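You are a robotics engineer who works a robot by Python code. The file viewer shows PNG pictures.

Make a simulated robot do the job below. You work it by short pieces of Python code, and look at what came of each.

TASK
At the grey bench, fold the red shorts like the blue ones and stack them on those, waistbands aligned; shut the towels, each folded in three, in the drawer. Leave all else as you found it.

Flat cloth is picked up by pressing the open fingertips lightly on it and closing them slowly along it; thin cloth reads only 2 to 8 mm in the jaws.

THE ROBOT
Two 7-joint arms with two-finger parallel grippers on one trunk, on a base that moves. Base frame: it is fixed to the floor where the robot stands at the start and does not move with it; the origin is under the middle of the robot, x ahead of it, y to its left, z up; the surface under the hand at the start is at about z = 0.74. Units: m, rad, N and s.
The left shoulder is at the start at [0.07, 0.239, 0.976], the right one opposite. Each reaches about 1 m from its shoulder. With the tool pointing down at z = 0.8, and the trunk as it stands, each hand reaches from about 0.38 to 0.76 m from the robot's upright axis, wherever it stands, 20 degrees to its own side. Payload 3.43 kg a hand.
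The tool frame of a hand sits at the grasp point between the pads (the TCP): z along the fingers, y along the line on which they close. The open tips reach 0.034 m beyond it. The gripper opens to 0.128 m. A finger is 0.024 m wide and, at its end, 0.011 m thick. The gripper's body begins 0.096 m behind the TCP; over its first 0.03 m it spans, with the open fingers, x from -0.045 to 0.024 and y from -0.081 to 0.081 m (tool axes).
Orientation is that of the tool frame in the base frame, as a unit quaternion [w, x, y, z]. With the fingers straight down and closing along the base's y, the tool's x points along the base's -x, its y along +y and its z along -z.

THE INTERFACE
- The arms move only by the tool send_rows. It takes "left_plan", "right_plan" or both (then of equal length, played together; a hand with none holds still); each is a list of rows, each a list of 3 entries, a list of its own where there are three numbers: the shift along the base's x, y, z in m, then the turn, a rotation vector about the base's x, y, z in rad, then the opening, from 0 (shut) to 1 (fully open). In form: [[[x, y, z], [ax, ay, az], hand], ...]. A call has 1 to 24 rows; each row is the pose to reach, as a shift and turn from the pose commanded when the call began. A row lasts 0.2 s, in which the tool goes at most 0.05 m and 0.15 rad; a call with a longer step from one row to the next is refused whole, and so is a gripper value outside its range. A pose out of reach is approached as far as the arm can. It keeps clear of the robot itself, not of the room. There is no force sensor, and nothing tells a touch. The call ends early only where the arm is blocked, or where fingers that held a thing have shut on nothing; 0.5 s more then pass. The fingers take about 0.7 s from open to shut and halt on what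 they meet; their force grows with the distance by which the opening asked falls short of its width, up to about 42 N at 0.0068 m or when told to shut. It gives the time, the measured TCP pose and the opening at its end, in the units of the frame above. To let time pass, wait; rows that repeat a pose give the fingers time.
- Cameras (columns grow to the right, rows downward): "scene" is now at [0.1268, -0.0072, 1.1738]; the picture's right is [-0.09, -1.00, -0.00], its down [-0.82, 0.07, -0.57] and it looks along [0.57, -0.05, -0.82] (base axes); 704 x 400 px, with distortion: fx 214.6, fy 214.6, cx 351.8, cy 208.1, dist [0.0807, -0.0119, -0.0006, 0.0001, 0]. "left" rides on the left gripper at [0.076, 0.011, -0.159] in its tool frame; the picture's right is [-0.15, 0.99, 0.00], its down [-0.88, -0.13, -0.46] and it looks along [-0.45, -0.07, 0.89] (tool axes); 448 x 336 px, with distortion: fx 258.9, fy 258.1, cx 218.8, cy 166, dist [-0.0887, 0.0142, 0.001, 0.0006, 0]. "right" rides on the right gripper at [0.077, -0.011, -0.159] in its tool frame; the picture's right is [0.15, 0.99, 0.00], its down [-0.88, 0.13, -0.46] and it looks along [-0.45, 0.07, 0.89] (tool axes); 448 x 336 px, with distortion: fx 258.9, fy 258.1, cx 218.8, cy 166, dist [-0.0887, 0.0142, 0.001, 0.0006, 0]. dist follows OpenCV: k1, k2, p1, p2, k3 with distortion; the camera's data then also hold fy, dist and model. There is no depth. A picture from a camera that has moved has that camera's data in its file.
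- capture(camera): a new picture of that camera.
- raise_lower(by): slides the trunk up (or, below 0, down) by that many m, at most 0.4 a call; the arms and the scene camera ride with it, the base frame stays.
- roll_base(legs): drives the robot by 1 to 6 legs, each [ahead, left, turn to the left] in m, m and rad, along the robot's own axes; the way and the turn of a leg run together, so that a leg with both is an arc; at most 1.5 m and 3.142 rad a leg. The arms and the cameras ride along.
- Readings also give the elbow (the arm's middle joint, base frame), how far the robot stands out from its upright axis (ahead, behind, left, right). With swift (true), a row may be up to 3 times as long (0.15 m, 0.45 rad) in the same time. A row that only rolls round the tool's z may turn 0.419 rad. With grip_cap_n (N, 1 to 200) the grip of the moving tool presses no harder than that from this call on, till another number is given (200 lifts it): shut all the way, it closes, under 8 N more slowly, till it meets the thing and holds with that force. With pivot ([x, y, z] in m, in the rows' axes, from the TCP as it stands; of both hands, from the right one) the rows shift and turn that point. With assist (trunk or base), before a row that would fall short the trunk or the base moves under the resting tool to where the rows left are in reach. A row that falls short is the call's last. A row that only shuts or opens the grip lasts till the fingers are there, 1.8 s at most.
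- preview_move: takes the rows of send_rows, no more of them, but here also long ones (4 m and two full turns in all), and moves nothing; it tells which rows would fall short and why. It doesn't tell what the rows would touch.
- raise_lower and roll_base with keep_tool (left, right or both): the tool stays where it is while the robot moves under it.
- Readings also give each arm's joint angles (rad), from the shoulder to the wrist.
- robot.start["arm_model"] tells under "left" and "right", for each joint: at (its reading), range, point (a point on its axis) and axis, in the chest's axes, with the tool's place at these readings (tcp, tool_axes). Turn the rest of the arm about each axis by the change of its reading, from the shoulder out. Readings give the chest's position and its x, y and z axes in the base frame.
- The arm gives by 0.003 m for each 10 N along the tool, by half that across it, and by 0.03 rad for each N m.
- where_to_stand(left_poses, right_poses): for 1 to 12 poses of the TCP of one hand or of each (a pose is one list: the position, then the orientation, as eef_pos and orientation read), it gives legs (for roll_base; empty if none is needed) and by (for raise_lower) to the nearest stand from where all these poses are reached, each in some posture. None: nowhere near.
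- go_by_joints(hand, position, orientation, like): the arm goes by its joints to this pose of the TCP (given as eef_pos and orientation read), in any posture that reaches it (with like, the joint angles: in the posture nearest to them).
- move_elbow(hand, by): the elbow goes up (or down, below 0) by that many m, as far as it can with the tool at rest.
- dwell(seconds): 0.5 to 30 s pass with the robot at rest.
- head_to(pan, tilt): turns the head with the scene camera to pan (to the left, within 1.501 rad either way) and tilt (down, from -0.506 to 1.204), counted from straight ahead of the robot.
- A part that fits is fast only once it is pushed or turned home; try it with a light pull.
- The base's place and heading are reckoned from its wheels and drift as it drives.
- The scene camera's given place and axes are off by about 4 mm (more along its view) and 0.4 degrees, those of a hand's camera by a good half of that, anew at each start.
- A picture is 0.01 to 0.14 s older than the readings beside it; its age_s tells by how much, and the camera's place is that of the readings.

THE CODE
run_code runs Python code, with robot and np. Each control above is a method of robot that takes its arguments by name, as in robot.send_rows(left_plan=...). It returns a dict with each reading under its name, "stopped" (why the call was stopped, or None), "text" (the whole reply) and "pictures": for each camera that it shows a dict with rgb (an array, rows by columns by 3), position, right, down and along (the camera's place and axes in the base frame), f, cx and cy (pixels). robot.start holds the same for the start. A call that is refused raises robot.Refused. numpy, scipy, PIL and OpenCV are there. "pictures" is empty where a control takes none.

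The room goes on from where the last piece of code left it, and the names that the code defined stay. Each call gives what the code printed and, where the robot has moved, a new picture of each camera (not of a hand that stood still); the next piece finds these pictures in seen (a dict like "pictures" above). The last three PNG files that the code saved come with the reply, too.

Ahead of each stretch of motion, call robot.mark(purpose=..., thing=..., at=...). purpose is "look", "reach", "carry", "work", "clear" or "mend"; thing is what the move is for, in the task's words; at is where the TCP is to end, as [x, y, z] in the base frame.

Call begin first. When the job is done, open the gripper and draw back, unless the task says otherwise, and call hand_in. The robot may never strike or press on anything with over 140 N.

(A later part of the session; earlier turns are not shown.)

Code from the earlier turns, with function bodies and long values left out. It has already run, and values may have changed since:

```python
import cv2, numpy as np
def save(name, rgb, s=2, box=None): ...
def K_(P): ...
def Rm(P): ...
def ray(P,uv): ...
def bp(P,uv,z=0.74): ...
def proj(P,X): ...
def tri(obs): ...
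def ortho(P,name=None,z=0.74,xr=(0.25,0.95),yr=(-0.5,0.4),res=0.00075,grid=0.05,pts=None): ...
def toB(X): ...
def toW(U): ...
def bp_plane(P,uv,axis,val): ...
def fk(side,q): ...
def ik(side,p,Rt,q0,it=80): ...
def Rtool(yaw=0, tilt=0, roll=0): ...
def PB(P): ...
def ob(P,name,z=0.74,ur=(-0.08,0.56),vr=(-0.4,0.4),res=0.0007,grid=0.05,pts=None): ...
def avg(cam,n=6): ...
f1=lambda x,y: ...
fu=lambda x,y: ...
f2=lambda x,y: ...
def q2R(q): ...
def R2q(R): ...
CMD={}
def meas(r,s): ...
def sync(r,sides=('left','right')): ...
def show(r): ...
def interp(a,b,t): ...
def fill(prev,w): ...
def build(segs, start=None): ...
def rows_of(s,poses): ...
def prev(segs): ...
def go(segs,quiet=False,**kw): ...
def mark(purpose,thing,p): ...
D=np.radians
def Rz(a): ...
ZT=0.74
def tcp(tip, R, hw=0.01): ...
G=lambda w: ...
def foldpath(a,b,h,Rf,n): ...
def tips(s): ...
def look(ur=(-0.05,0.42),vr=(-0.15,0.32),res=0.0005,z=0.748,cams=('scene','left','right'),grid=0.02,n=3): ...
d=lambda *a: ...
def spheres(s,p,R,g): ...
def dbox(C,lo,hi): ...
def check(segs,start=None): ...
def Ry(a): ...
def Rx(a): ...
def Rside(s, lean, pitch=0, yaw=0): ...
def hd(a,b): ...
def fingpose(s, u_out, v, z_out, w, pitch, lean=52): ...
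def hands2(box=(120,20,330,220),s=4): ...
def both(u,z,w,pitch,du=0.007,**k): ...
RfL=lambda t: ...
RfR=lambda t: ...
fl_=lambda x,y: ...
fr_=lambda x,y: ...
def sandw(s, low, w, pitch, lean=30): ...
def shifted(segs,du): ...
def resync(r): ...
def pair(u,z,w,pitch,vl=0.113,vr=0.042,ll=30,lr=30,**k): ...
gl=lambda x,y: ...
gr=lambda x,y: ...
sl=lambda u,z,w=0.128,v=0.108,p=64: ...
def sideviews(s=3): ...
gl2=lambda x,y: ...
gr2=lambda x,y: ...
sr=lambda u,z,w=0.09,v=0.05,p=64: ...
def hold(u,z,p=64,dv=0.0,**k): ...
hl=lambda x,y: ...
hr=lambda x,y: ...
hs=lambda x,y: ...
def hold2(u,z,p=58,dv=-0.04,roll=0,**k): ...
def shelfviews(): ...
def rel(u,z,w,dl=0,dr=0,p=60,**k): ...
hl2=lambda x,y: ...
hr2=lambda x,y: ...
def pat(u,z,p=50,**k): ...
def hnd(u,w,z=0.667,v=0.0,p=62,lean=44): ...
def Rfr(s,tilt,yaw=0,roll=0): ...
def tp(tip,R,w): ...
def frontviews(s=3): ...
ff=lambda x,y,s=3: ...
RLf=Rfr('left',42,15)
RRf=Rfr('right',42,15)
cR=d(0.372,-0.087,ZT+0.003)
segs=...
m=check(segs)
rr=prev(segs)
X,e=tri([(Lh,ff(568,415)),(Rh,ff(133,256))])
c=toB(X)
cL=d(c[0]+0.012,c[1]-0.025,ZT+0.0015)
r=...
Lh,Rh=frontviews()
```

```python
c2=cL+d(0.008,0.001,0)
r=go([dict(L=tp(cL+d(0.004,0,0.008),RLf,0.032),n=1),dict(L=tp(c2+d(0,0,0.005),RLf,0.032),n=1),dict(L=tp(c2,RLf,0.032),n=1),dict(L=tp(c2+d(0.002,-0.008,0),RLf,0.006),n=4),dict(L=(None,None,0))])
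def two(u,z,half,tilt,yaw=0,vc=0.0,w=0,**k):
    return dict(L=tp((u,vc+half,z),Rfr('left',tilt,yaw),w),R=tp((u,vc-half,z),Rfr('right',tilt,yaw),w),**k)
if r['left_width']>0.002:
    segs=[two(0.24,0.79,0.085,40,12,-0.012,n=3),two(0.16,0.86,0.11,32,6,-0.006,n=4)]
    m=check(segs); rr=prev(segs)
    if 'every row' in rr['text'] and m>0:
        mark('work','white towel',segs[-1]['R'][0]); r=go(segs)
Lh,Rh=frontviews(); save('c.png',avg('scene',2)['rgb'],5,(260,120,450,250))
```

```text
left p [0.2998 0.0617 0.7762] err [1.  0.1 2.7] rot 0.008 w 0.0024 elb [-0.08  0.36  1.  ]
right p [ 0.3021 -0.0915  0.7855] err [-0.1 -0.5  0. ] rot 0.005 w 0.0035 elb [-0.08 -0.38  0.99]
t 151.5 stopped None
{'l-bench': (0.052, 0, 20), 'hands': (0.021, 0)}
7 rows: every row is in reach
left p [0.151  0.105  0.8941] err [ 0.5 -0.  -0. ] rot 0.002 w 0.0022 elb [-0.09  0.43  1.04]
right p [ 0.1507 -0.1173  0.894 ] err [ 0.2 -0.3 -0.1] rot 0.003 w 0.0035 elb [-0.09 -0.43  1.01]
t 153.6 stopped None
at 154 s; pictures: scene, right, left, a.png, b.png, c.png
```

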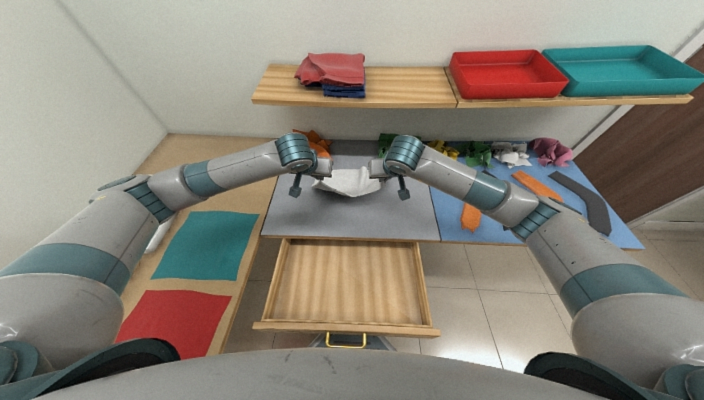

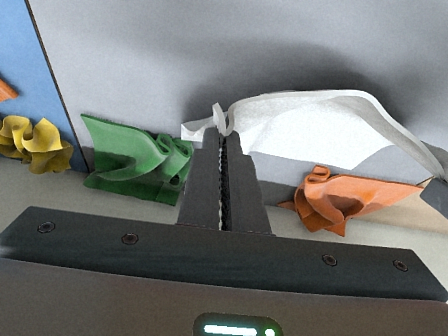

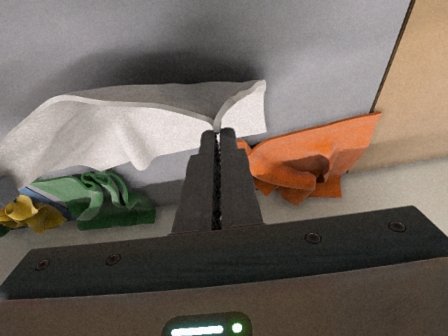

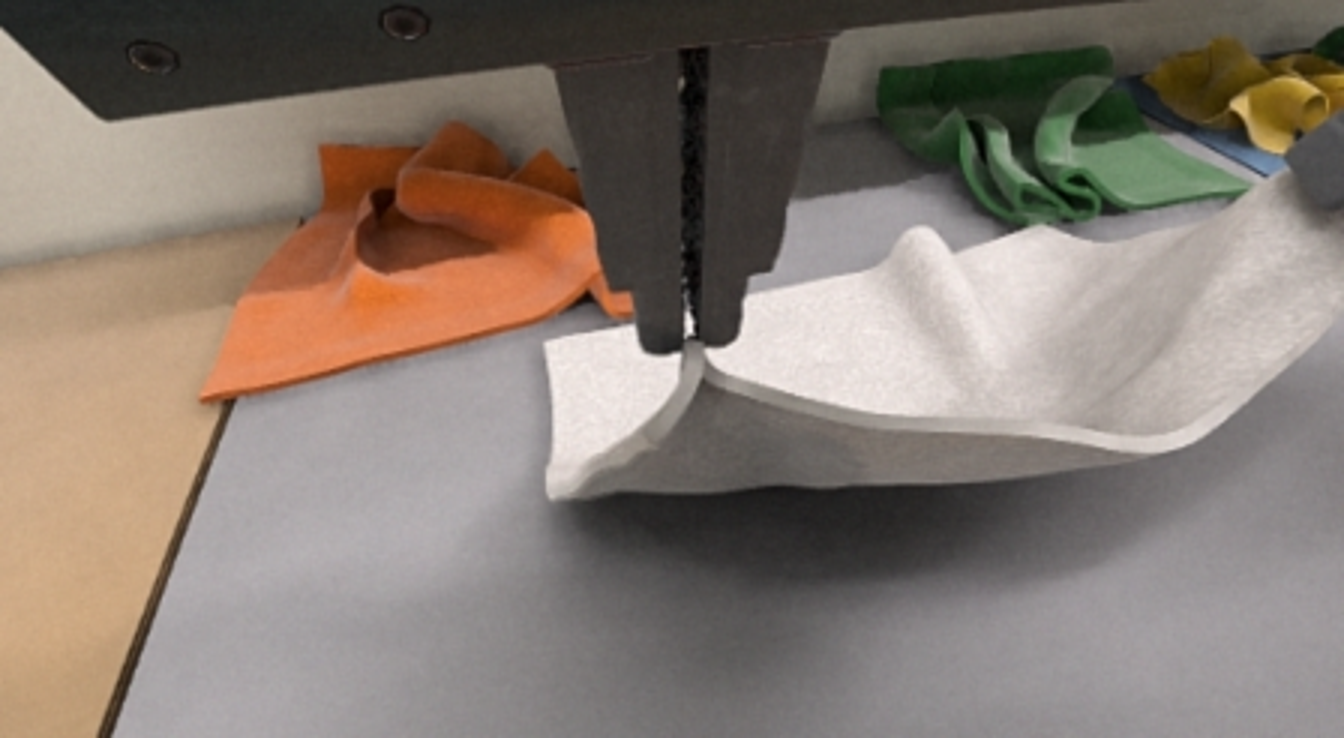

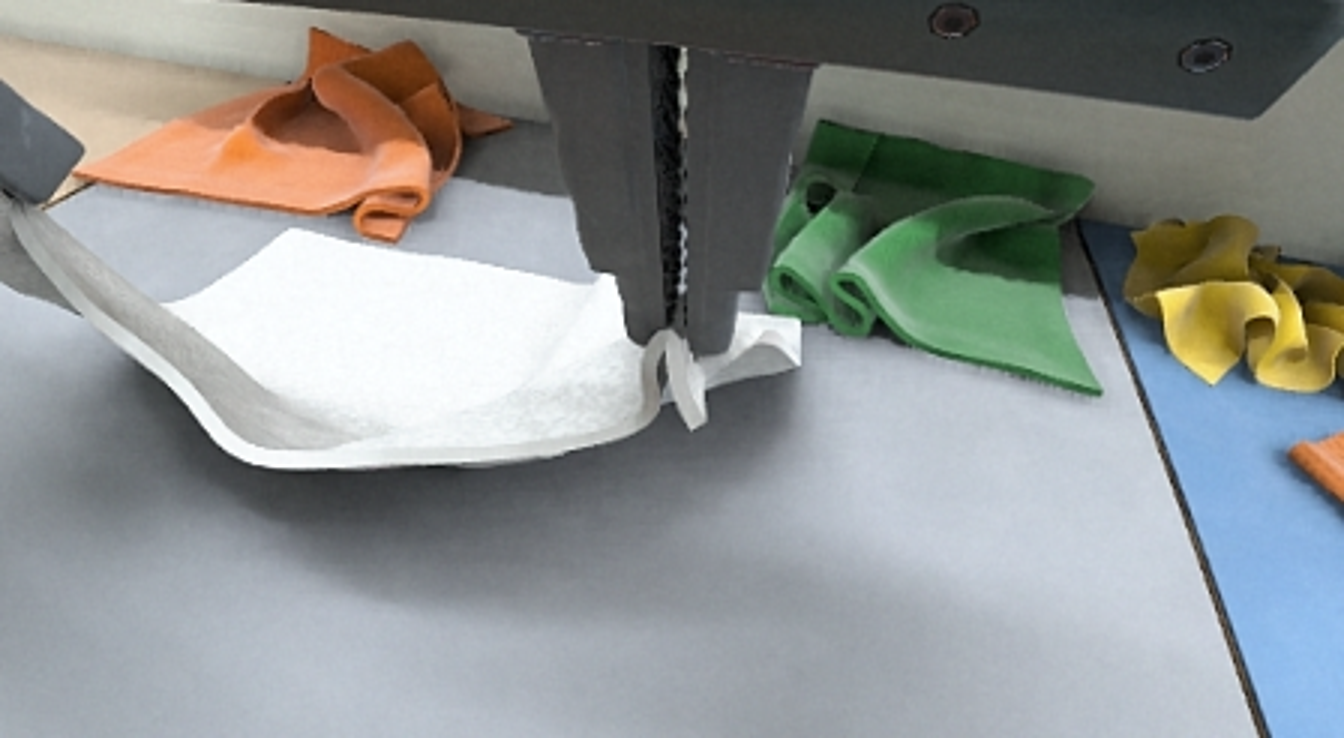

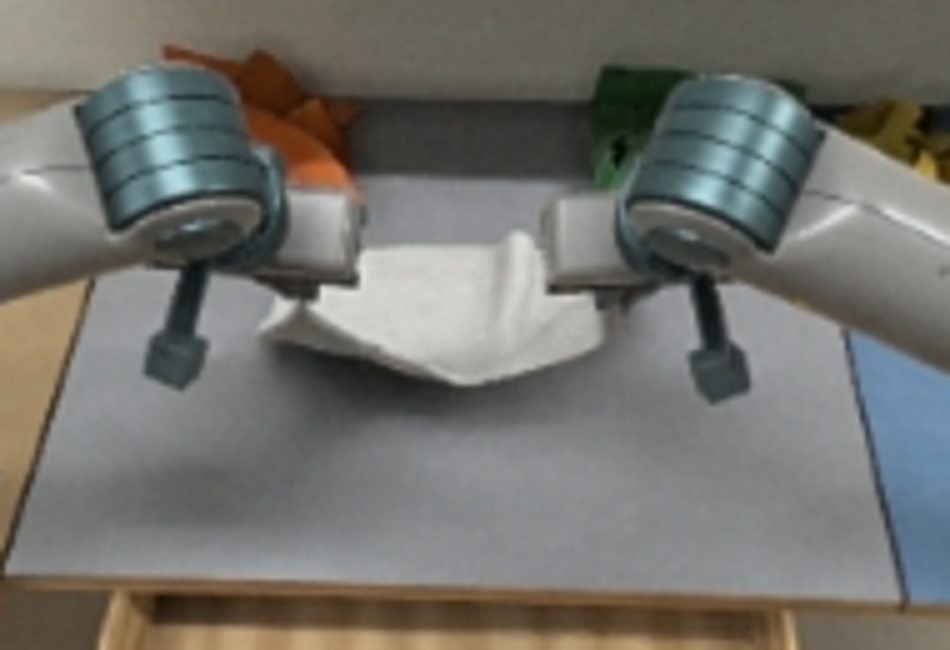

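```python
for n,a,b in [('back L',(545,343),(291,230)),('back R',(1040,226),(800,320)),('ridge',(920,230),(608,275)),('sag',(1150,445),(262,460))]:
    X,e=tri([(Lh,ff(*a)),(Rh,ff(*b))]); print(n,toB(X),e)
print(bp_plane(Lh,ff(545,343),2,0.745),bp_plane(Rh,ff(291,230),2,0.745),bp_plane(Rh,ff(800,320),2,0.745))
Sh=avg('scene',3)
X,e=tri([(Lh,ff(550,495)),(Sh,(260+260/5-.5,120+330/5-.5))]); print('front L',toB(X),e)
X,e=tri([(Rh,ff(265,460)),(Sh,(260+465/5-.5,120+383/5-.5))]); print('sag',toB(X),e)
X,e=tri([(Lh,ff(1150,445)),(Sh,(260+465/5-.5,120+383/5-.5))]); print('sag',toB(X),e)
```

```text
back L [0.3276 0.1512 0.7453] [array([-0. , -0.1]), array([-0. ,  0.1])]
back R [ 0.3457 -0.1468  0.7425] [array([0., 0.]), array([ 0., -0.])]
ridge [ 0.3146 -0.049   0.7734] [array([-0.6, -2.4]), array([-0.5,  2.5])]
sag [ 0.1193 -0.0128  0.8242] [array([-0.5, -1. ]), array([-0.4,  1.1])]
[0.3282 0.1513 0.745 ] [0.3278 0.1515 0.745 ] [ 0.3423 -0.1467  0.745 ]
front L [0.1845 0.1527 0.797 ] [array([1.3, 3.7]), array([0.2, 1. ])]
sag [ 0.1261 -0.0063  0.8154] [array([-0.4,  1.3]), array([0. , 0.3])]
sag [ 0.1148 -0.0065  0.8317] [array([-0.1, -0.3]), array([ 0. , -0.1])]
at 154 s; pictures: none, as the robot has not moved
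```

```python
def pairxy(cu,cv,z,half,ang,tiltL,tiltR,w=0,**k):
    # hands side by side, the pair turned by ang (deg, ccw)
    Q=Rz(D(ang)); c=d(cu,cv,z)
    return dict(L=tp(c+Q@d(0,half,0),Q@Rtool(0,D(tiltL)),w),R=tp(c-Q@d(0,half,0),Q@Rtool(0,D(tiltR)),w),**k)
segs=[pairxy(0.12,-0.055,0.83,0.119,-8,32,32,n=4),pairxy(0.06,-0.085,0.775,0.121,-14,30,30,n=4),pairxy(0.028,-0.085,0.754,0.121,-14,30,30,n=3)]
m=check(segs); rr=prev(segs)
if 'every row' in rr['text'] and m>0:
    mark('work','white towel',segs[-1]['L'][0]); r=go(segs)
    S=look(ur=(-0.08,0.38),vr=(-0.36,0.14),res=0.0005,z=0.745)
```

```text
{'r-bench': (0.054, 10, 20), 'l-bench': (0.053, 10, 17)}
11 rows: every row is in reach
left p [0.05   0.0337 0.7884] err [ 0.8 -0.7 -0. ] rot 0.005 w 0.0022 elb [-0.12  0.4   0.97]
right p [-0.0091 -0.2006  0.7888] err [ 0.2 -0.2  0.4] rot 0.009 w 0.0033 elb [-0.17 -0.51  0.97]
t 157.1 stopped None
at 157 s; pictures: scene, right, left, a.png, b.png, c.png
```

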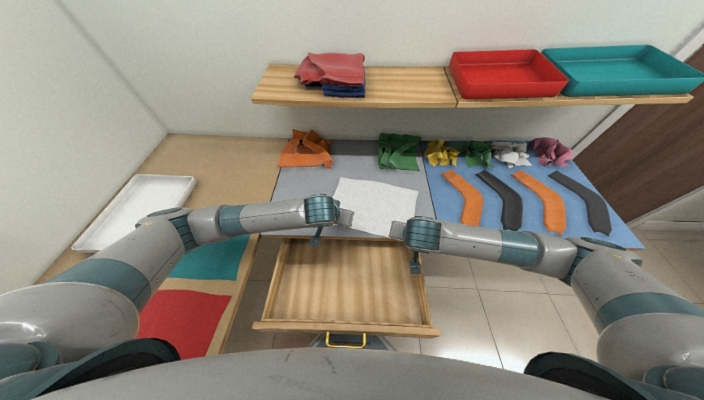

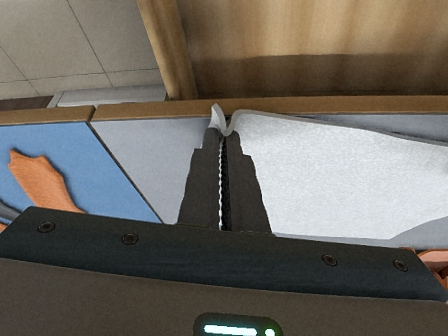

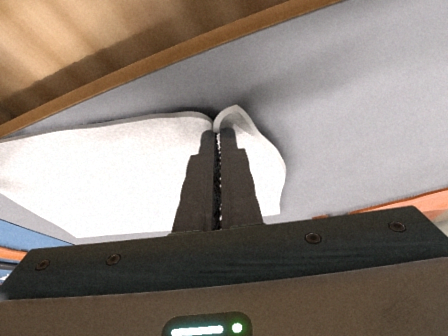

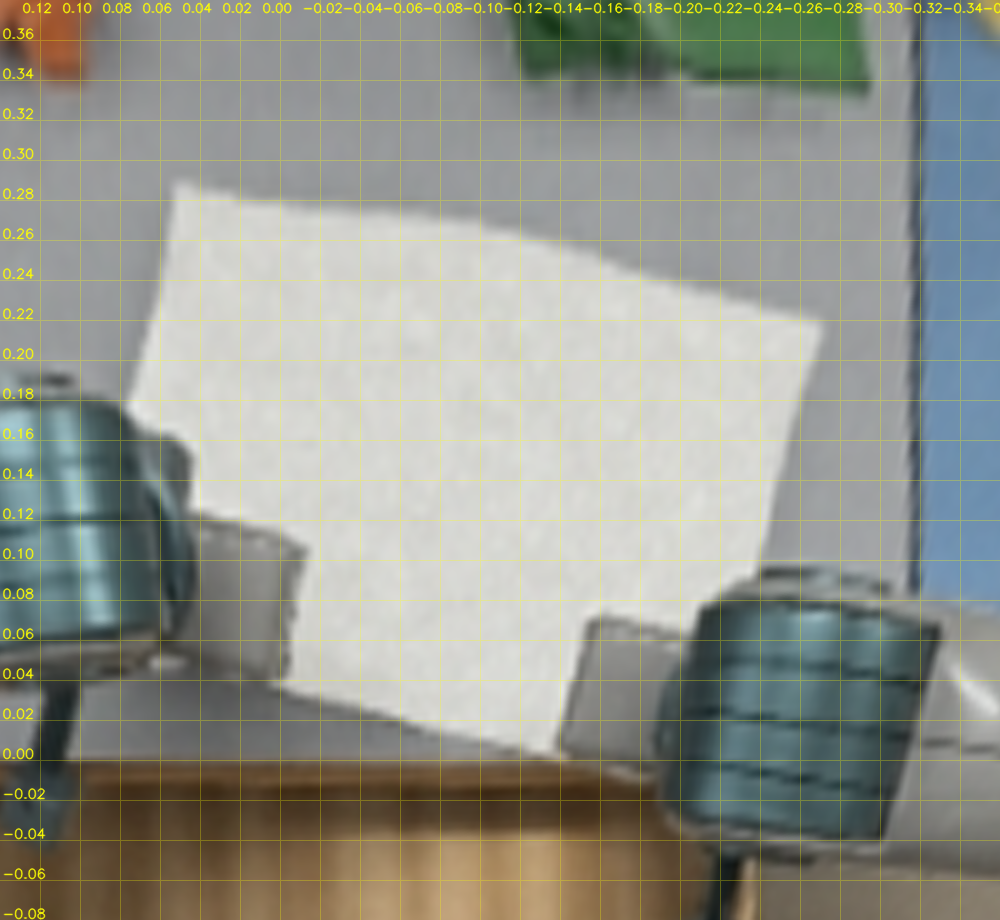

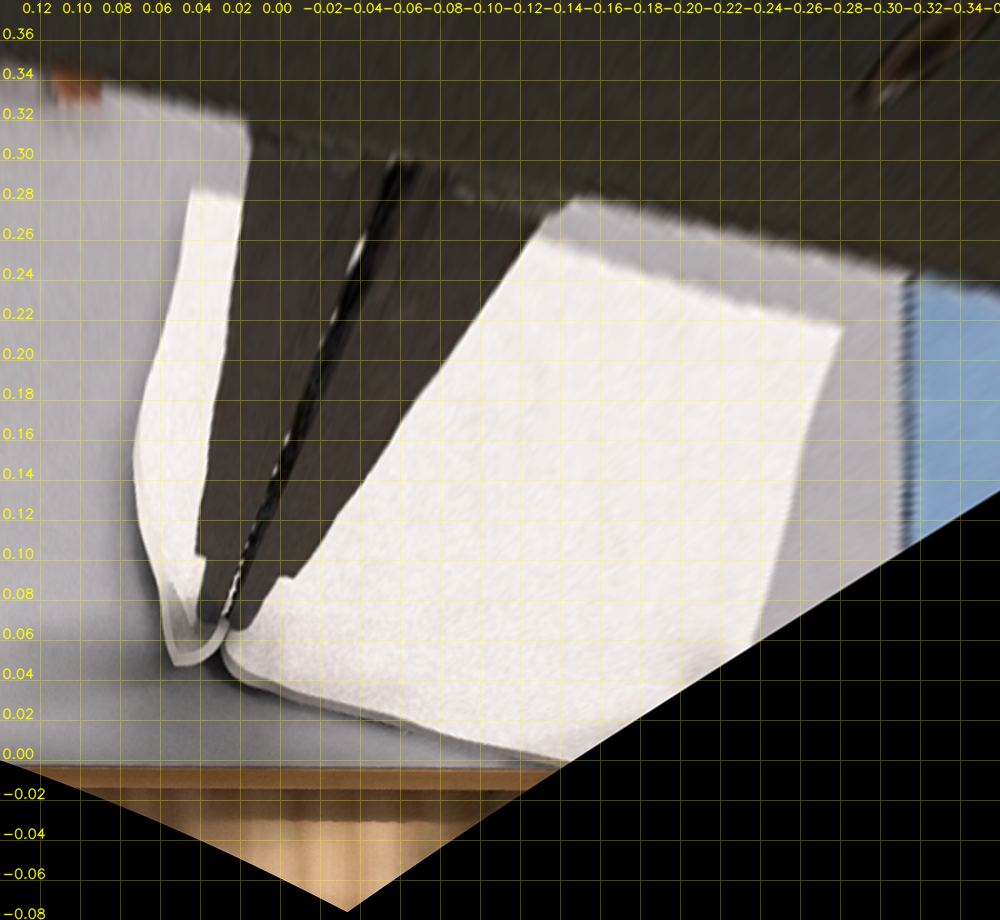

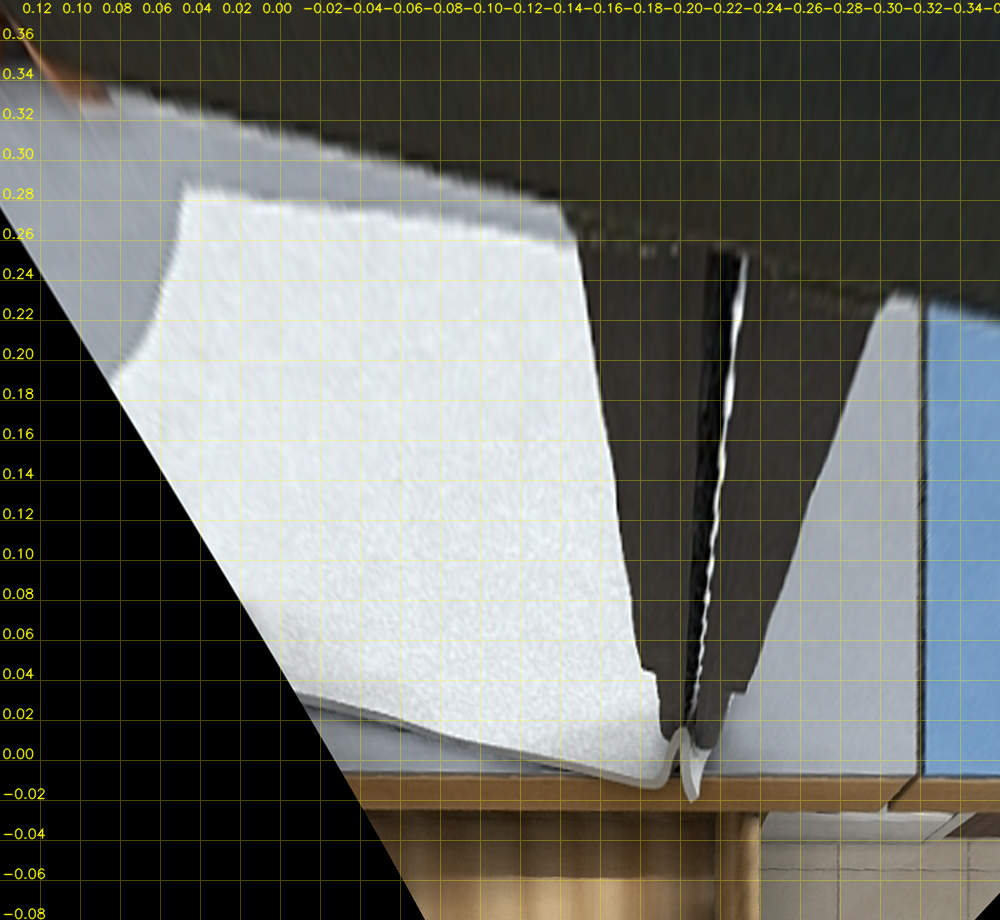

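```python
pR,RR_,_=CMD['right']
RRb=Rz(D(-11))@Rtool(0,D(18))
cB=d(0.271,0.029,ZT+0.0015)
segs=[dict(R=(pR+d(0,-0.012,0.002),None,G(0.034)),n=2),dict(R=(pR+d(0.01,-0.012,0.05),None,G(0.034)),n=1),
      dict(R=tp((0.22,-0.06,0.80),RRb,0.034)),dict(R=tp(cB+d(0,0,0.025),RRb,0.033),n=3)]
m=check(segs); rr=prev(segs)
if 'every row' in rr['text'] and m>0:
    mark('reach','white towel',tcp(cB,RRb)); r=go(segs)
    Rh=avg('right',2); ob(Rh,'a.png',z=0.745,ur=(0.18,0.36),vr=(-0.08,0.14),res=0.0003,grid=0.02,pts=tips('right'))
    ob(avg('scene',2),'b.png',z=0.745,ur=(-0.08,0.38),vr=(-0.36,0.14),res=0.0007,grid=0.02)
```

```text
{'r-shelf': (0.05, 12, 0), 'r-bench': (0.055, 0, 20), 'hands': (0.04, 5)}
13 rows: every row is in reach
left p [0.0496 0.0349 0.7888] err [0.4 0.4 0.4] rot 0.005 w 0.0022 elb [-0.12  0.4   0.97]
right p [0.2698 0.0295 0.802 ] err [-0.2  0.3  0.1] rot 0.006 w 0.0343 elb [-0.02 -0.21  1.07]
t 160.3 stopped None
at 160 s; pictures: scene, right, a.png, b.png
```

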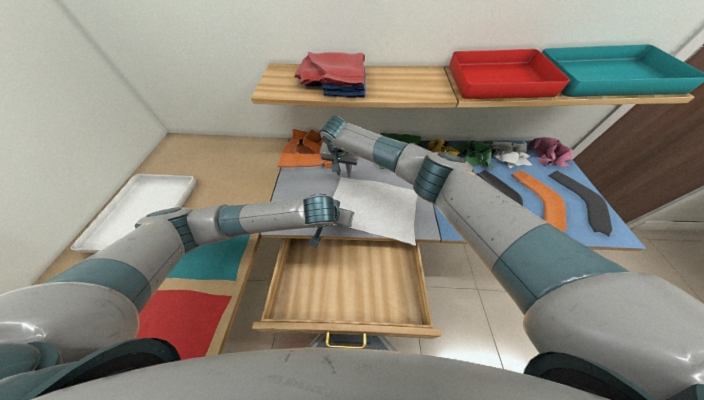

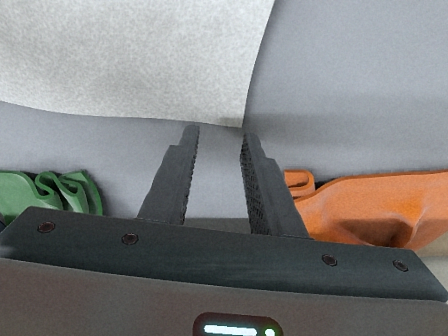

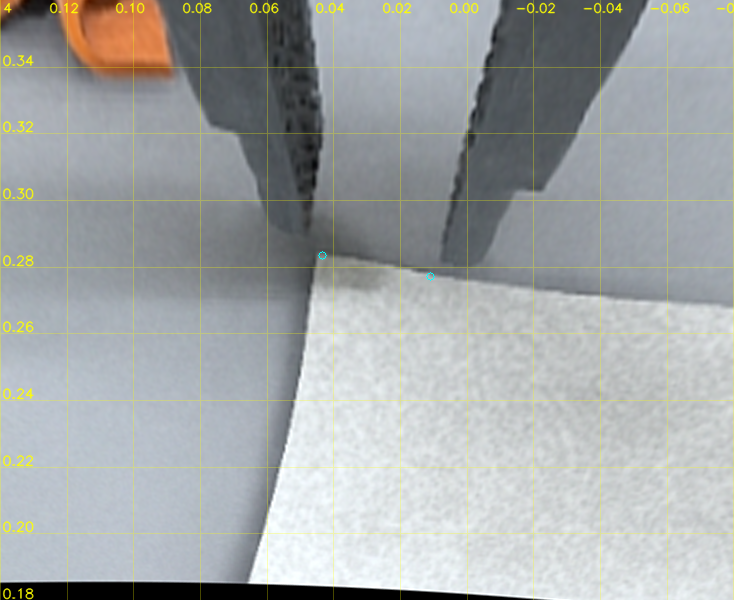

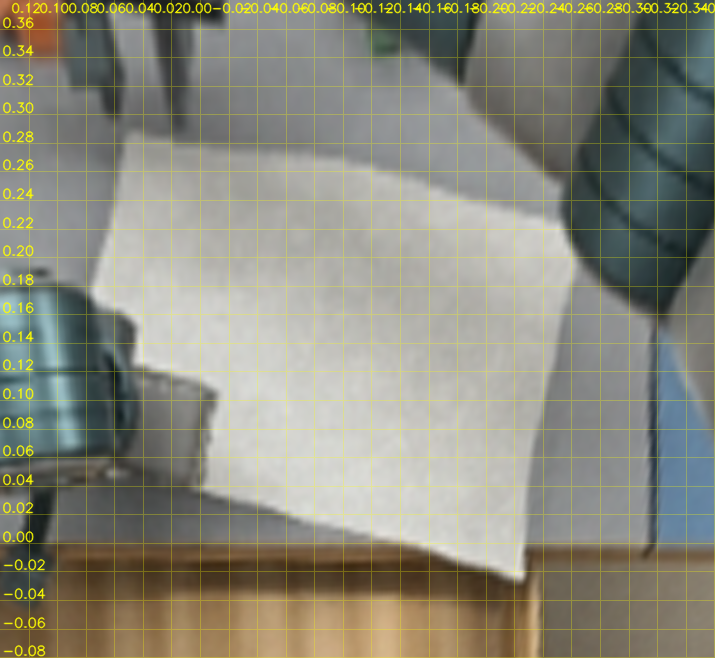

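```python
cB=d(0.263,0.0255,ZT+0.001)
r=go([dict(R=tp(cB+d(0,0,0.008),RRb,0.034),n=1),dict(R=tp(cB,RRb,0.034),n=2),dict(R=tp(cB+d(-0.002,-0.012,0),RRb,0.006),n=4),dict(R=(None,None,0))])
hands2((130,40,320,200))
def pairyaw(cu,cv,z,half,ang,tL,tR,pitch=0,**k):
    # held edge runs from the left hand to the right hand; ang=0: left near / right far, ang=-90: side by side
    Q=Rz(D(ang)); c=d(cu,cv,z); Pq=Ry(D(-pitch))
    return dict(L=tp(c-Q@d(half,0,0),Pq@Q@Rtool(0,D(tL)),0),R=tp(c+Q@d(half,0,0),Pq@Q@Rtool(0,D(tR)),0),**k)
print(np.linalg.norm(d(0.261,0.0135,0)-d(0.057,0.032,0)))
```

```text
left p [0.0494 0.0351 0.7887] err [0.2 0.7 0.3] rot 0.005 w 0.0022 elb [-0.12  0.4   0.97]
right p [0.2606 0.0164 0.7795] err [0.6 2.7 3.1] rot 0.004 w 0.0037 elb [-0.03 -0.23  1.05]
t 162.5 stopped None
0.20483713042317306
at 163 s; pictures: scene, right, a.png, b.png
```

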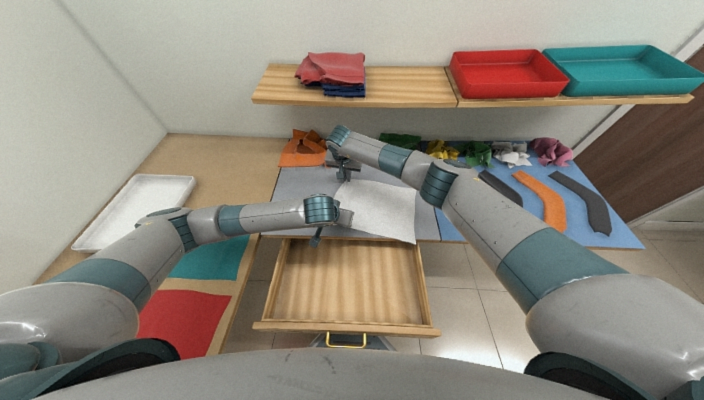

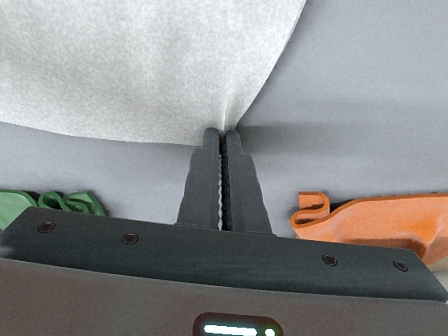

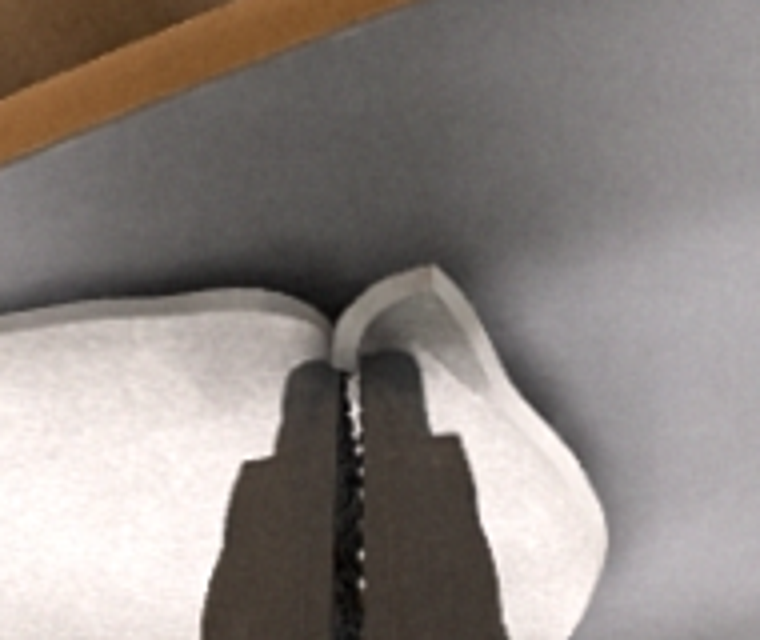

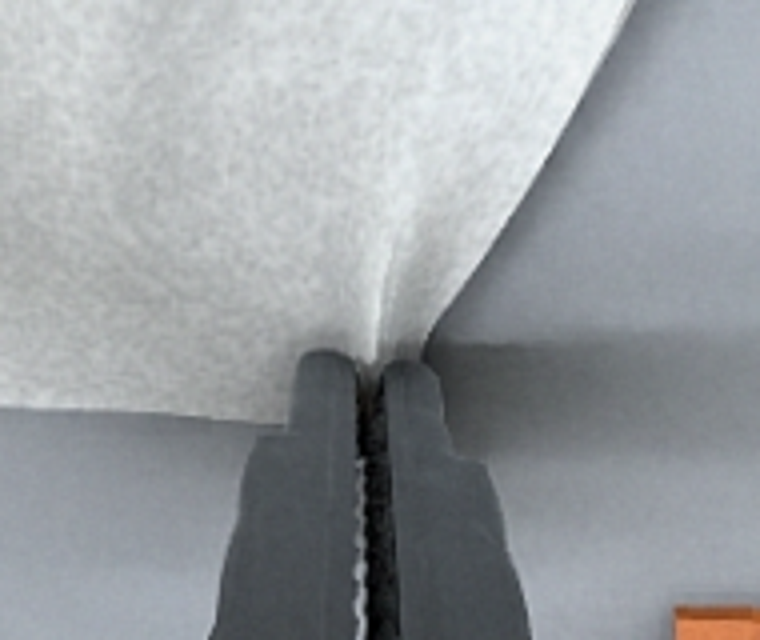

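```python
H=0.103
segs=[pairyaw(0.148,0.022,0.79,H,-14,30,20,n=2),pairyaw(0.12,0.01,0.90,H,-38,30,16),pairyaw(0.06,0.0,1.01,H,-70,30,8),pairyaw(0.012,0.0,1.05,H,-90,30,0)]
lay=[pairyaw(0.03,0,1.02,H,-90,30,0),pairyaw(0.24,0,0.82,H,-90,30,0,15),pairyaw(0.19,0,0.76,H,-90,30,0,35)]
m=check(segs+lay); rr=prev(segs+lay)
if 'every row' in rr['text'] and m>0:
    mark('work','white towel',segs[-1]['L'][0]); r=go(segs)
    Lh=avg('left',1); Rh=avg('right',1); Sh=avg('scene',1)
    save('a.png',Lh['rgb'],2); save('b.png',Rh['rgb'],2); save('c.png',Sh['rgb'],4,(230,60,480,280))
```

```text
{'r-shelf': (0.041, 21, 12), 'r-bench': (0.046, 24, 17), 'l-shelf': (0.043, 21, 12), 'l-bench': (0.044, 24, 17)}
25 rows: every row is in reach
left p [0.0125 0.1108 1.0844] err [ 0.5 -0.5 -0. ] rot 0.004 w 0.0022 elb [-0.12  0.52  1.18]
right p [ 0.0115 -0.1027  1.0843] err [-0.5  0.3  0.3] rot 0.004 w 0.0037 elb [-0.03 -0.44  1.28]
t 166.8 stopped None
at 167 s; pictures: scene, right, left, a.png, b.png, c.png
```

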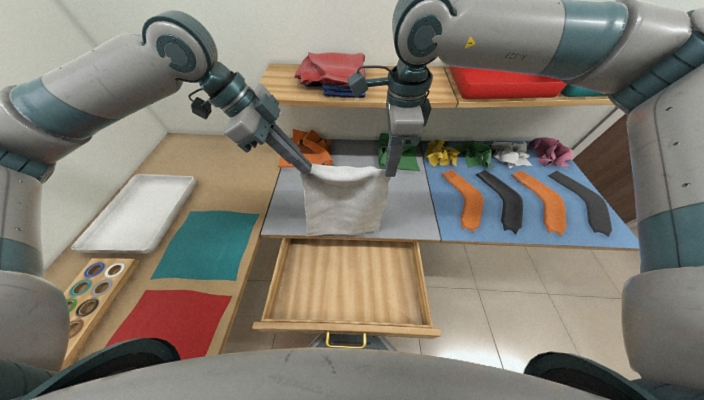

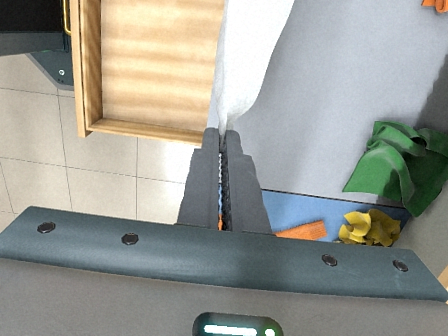

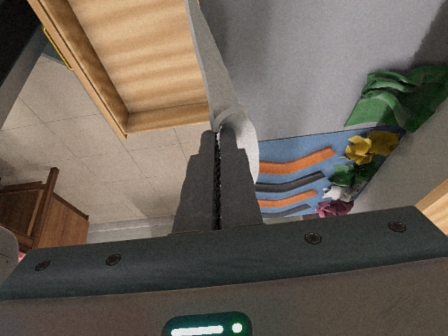

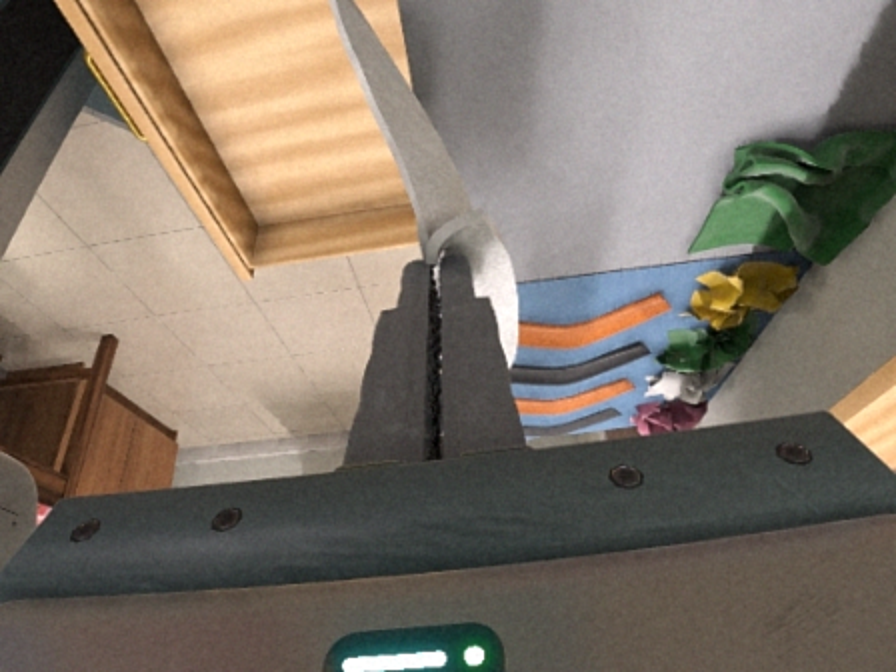

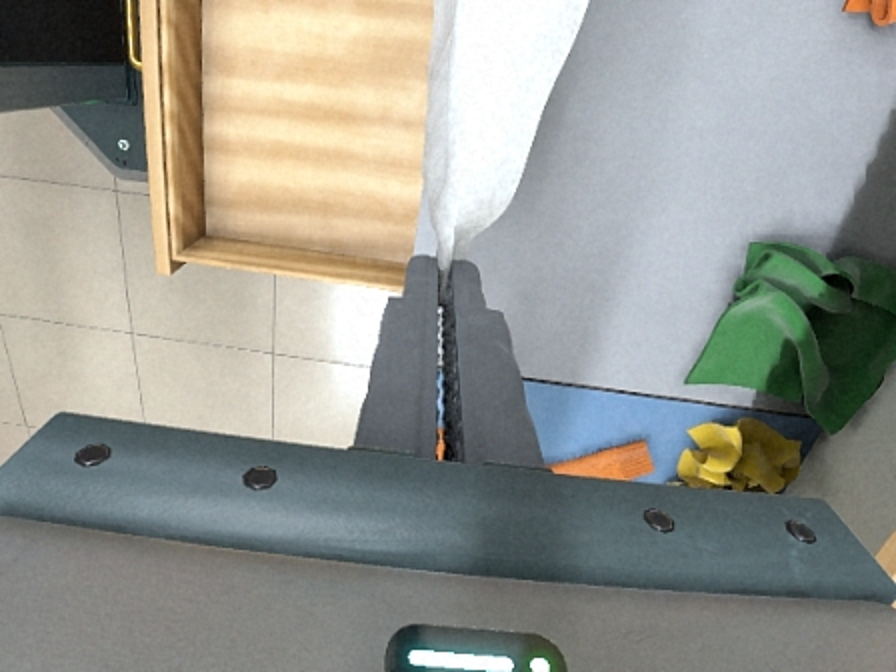

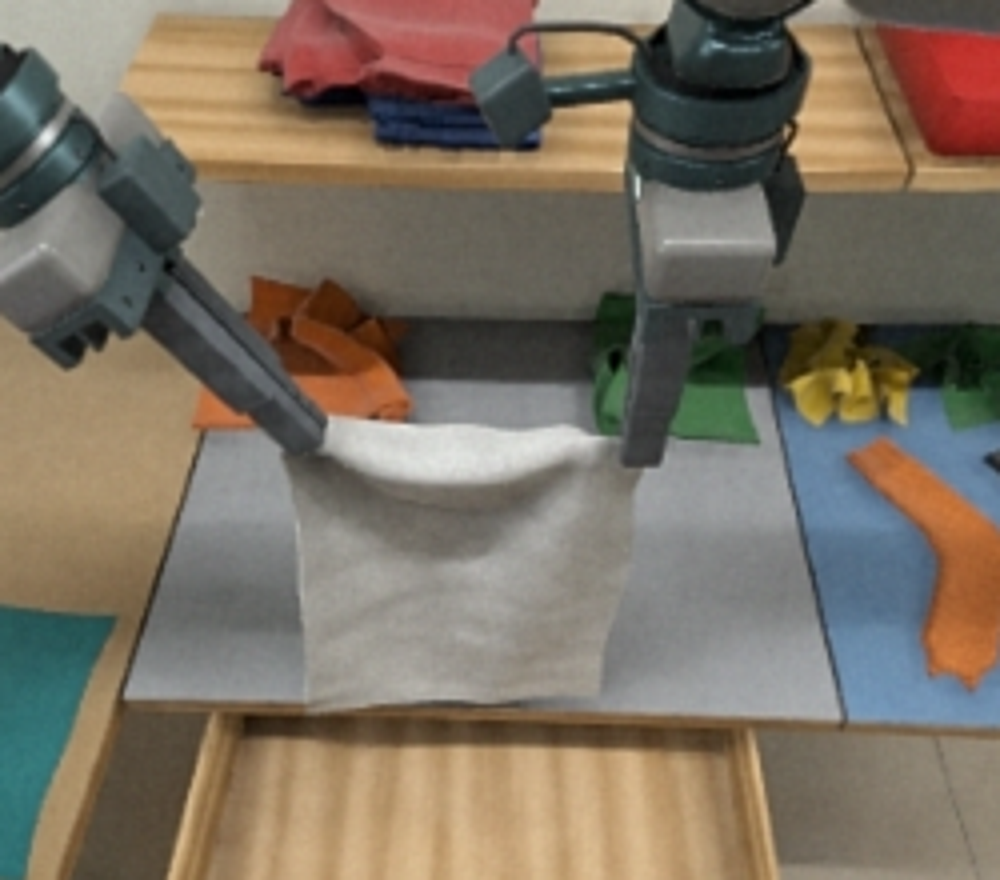

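```python
H=0.107
segs=[pairyaw(0.03,0,1.038,H,-90,30,0,n=2),pairyaw(0.05,0,1.02,H,-90,30,0,n=2),pairyaw(0.20,0,0.868,H,-90,30,0,8,v=0.03)]
m=check(segs); rr=prev(segs)
if 'every row' in rr['text'] and m>0:
    mark('work','white towel',segs[-1]['L'][0]); r=go(segs)
    S=look(ur=(-0.06,0.34),vr=(-0.22,0.22),res=0.0006,z=0.745,cams=('scene','right'))
```

```text
{'r-shelf': (0.044, 11, 11), 'l-shelf': (0.044, 11, 14)}
12 rows: every row is in reach
left p [0.1949 0.1149 0.9026] err [-0.3 -0.5  0.5] rot 0.006 w 0.0022 elb [-0.09  0.46  1.09]
right p [ 0.1946 -0.1073  0.9019] err [-0.6 -0.3  0.2] rot 0.004 w 0.0037 elb [-0.01 -0.4   1.18]
t 172.9 stopped None
at 173 s; pictures: scene, right, left, a.png, b.png
```

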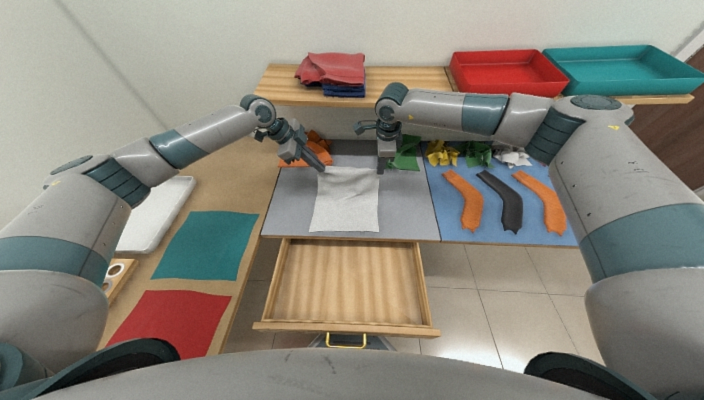

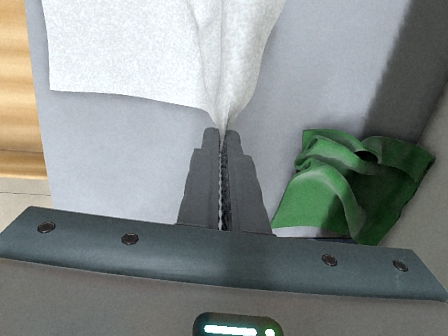

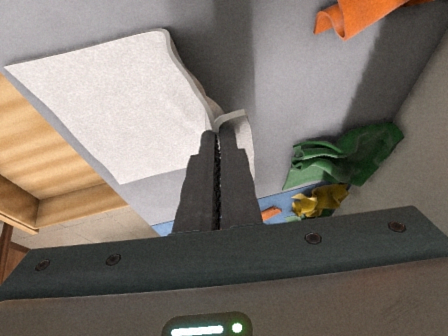

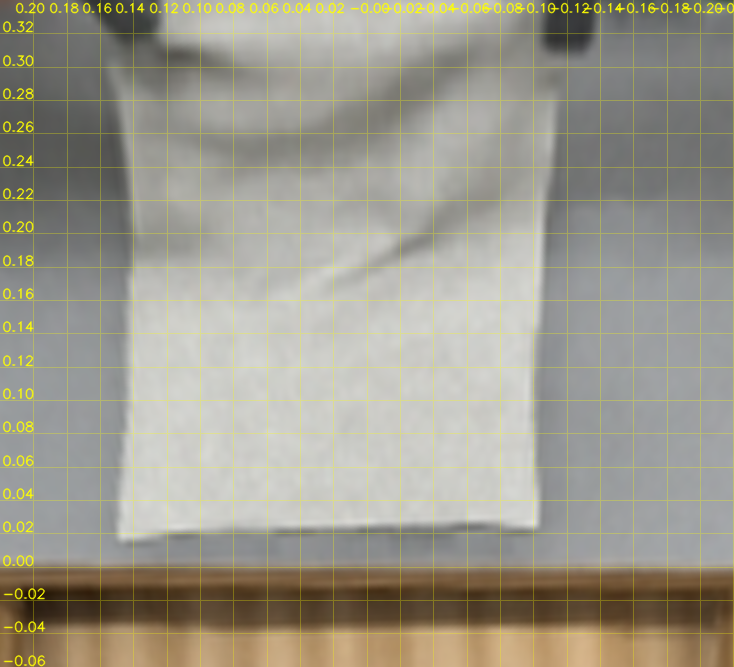

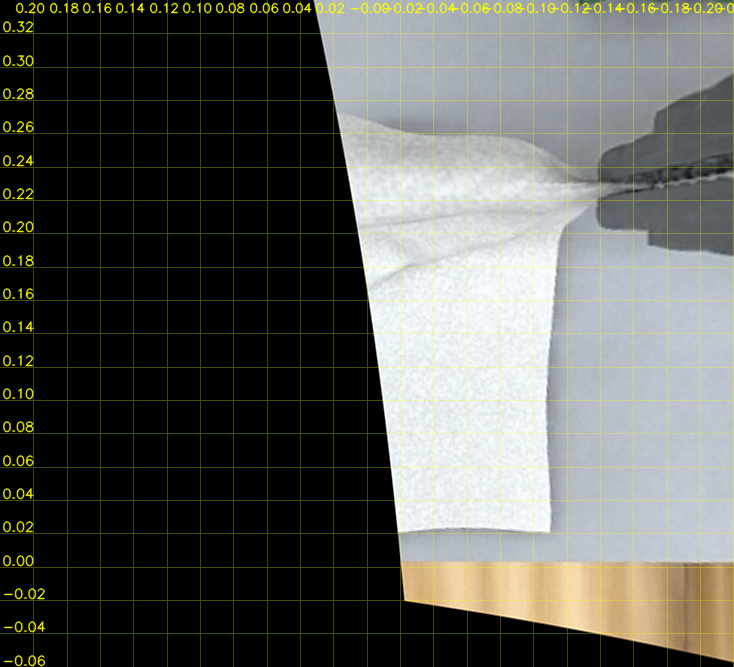

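```python
segs=[pairyaw(0.232,0.008,0.83,H,-90,30,0,14,n=3),pairyaw(0.234,0.014,0.803,H,-90,30,0,20,n=2),pairyaw(0.212,0.016,0.778,H,-90,30,0,26,n=2),pairyaw(0.183,0.016,0.763,H,-90,30,0,30,n=3)]
m=check(segs); rr=prev(segs)
if 'every row' in rr['text'] and m>0:
    mark('work','white towel',segs[-1]['L'][0]); r=go(segs)
    S=look(ur=(-0.02,0.3),vr=(-0.18,0.2),res=0.0005,z=0.75,cams=('scene',)); save('b.png',avg('left',2)['rgb'],3,(80,0,380,220)); save('c.png',avg('right',2)['rgb'],3,(80,0,380,220))
```

```text
{'r-shelf': (0.039, 1, 12), 'r-bench': (0.052, 9, 17), 'l-shelf': (0.039, 1, 12), 'l-bench': (0.05, 9, 17)}
10 rows: every row is in reach
left p [0.1663 0.1311 0.7927] err [ 0.5 -0.3 -0.1] rot 0.004 w 0.0022 elb [-0.16  0.5   1.02]
right p [ 0.1652 -0.0915  0.792 ] err [-0.8 -0.5 -0.4] rot 0.001 w 0.0033 elb [-0.03 -0.41  1.1 ]
t 176.0 stopped None
at 176 s; pictures: scene, right, left, a.png, b.png, c.png
```

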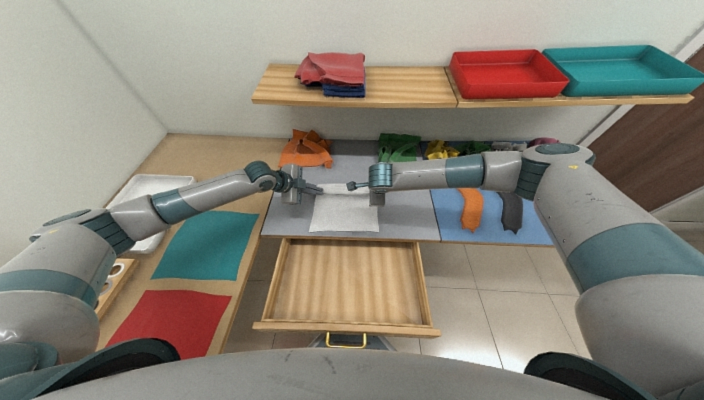

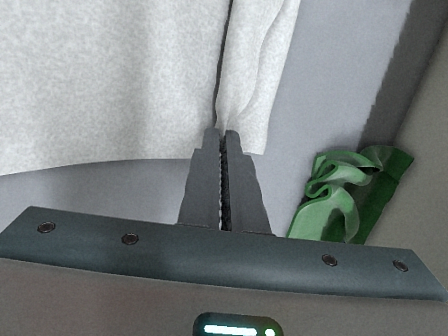

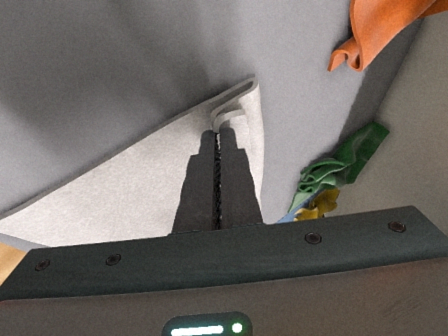

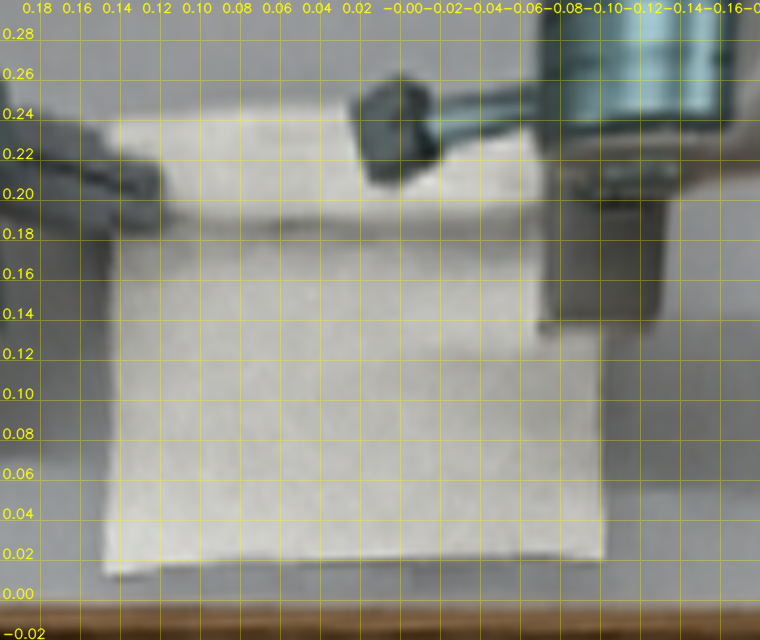

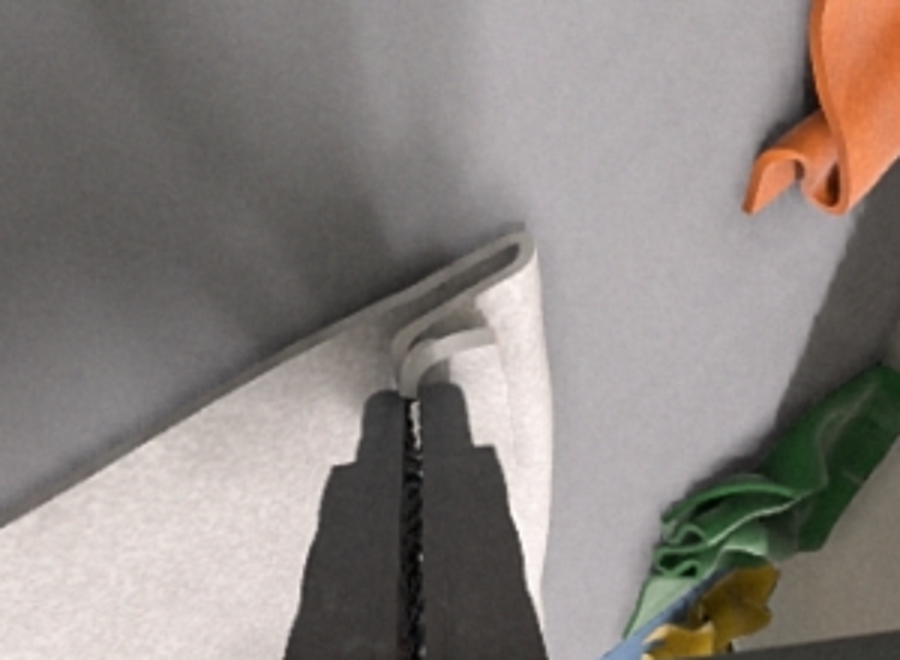

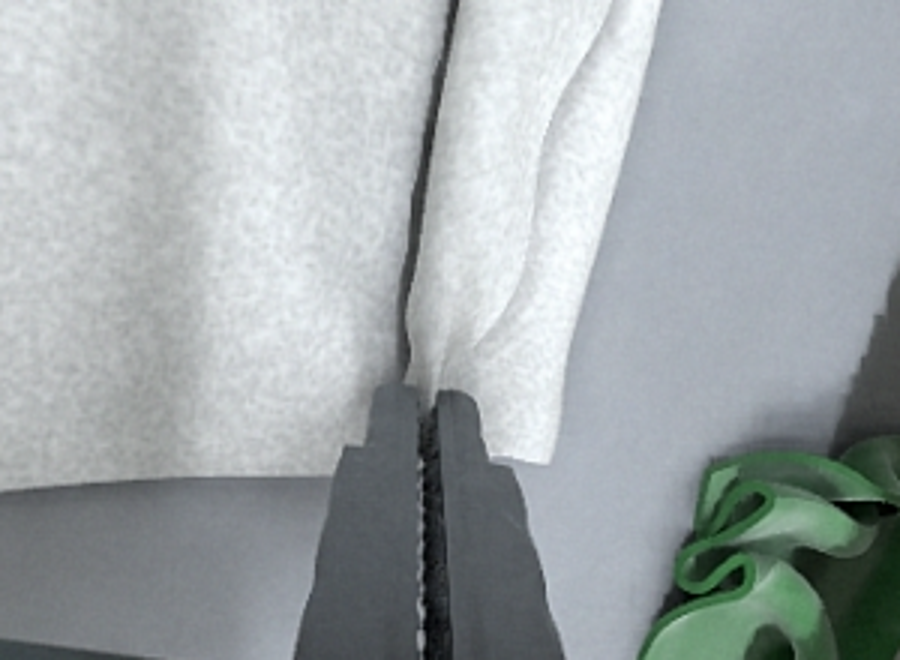

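```python
def pairw(cu,cv,z,half,tL,tR,pitch,w,**k):
    s=pairyaw(cu,cv,z,half,-90,tL,tR,pitch,**k)
    for key in 'LR': s[key]=(s[key][0],s[key][1],G(w))
    return s
segs=[pairw(0.182,0.016,0.764,H,30,0,18,0.03,n=2),pairw(0.183,0.016,0.764,H,30,0,6,0.08,n=2)]
m=check(segs); rr=prev(segs)
if 'every row' in rr['text'] and m>0:
    mark('work','white towel',segs[-1]['L'][0]); r=go(segs)
    S=look(ur=(-0.02,0.3),vr=(-0.18,0.2),res=0.0005,z=0.75,cams=('scene',)); save('b.png',avg('left',2)['rgb'],3,(80,0,380,220)); save('c.png',avg('right',2)['rgb'],3,(80,0,380,220))
```

```text
{'r-bench': (0.053, 0, 17), 'l-bench': (0.051, 0, 17)}
4 rows: every row is in reach
left p [0.1791 0.1306 0.798 ] err [-0.3 -0.7 -0.3] rot 0.009 w 0.0803 elb [-0.11  0.46  1.04]
right p [ 0.179  -0.0914  0.7981] err [-0.5 -0.4  0.3] rot 0.002 w 0.0803 elb [-0.02 -0.37  1.12]
t 177.4 stopped None
at 177 s; pictures: scene, right, left, a.png, b.png, c.png
```

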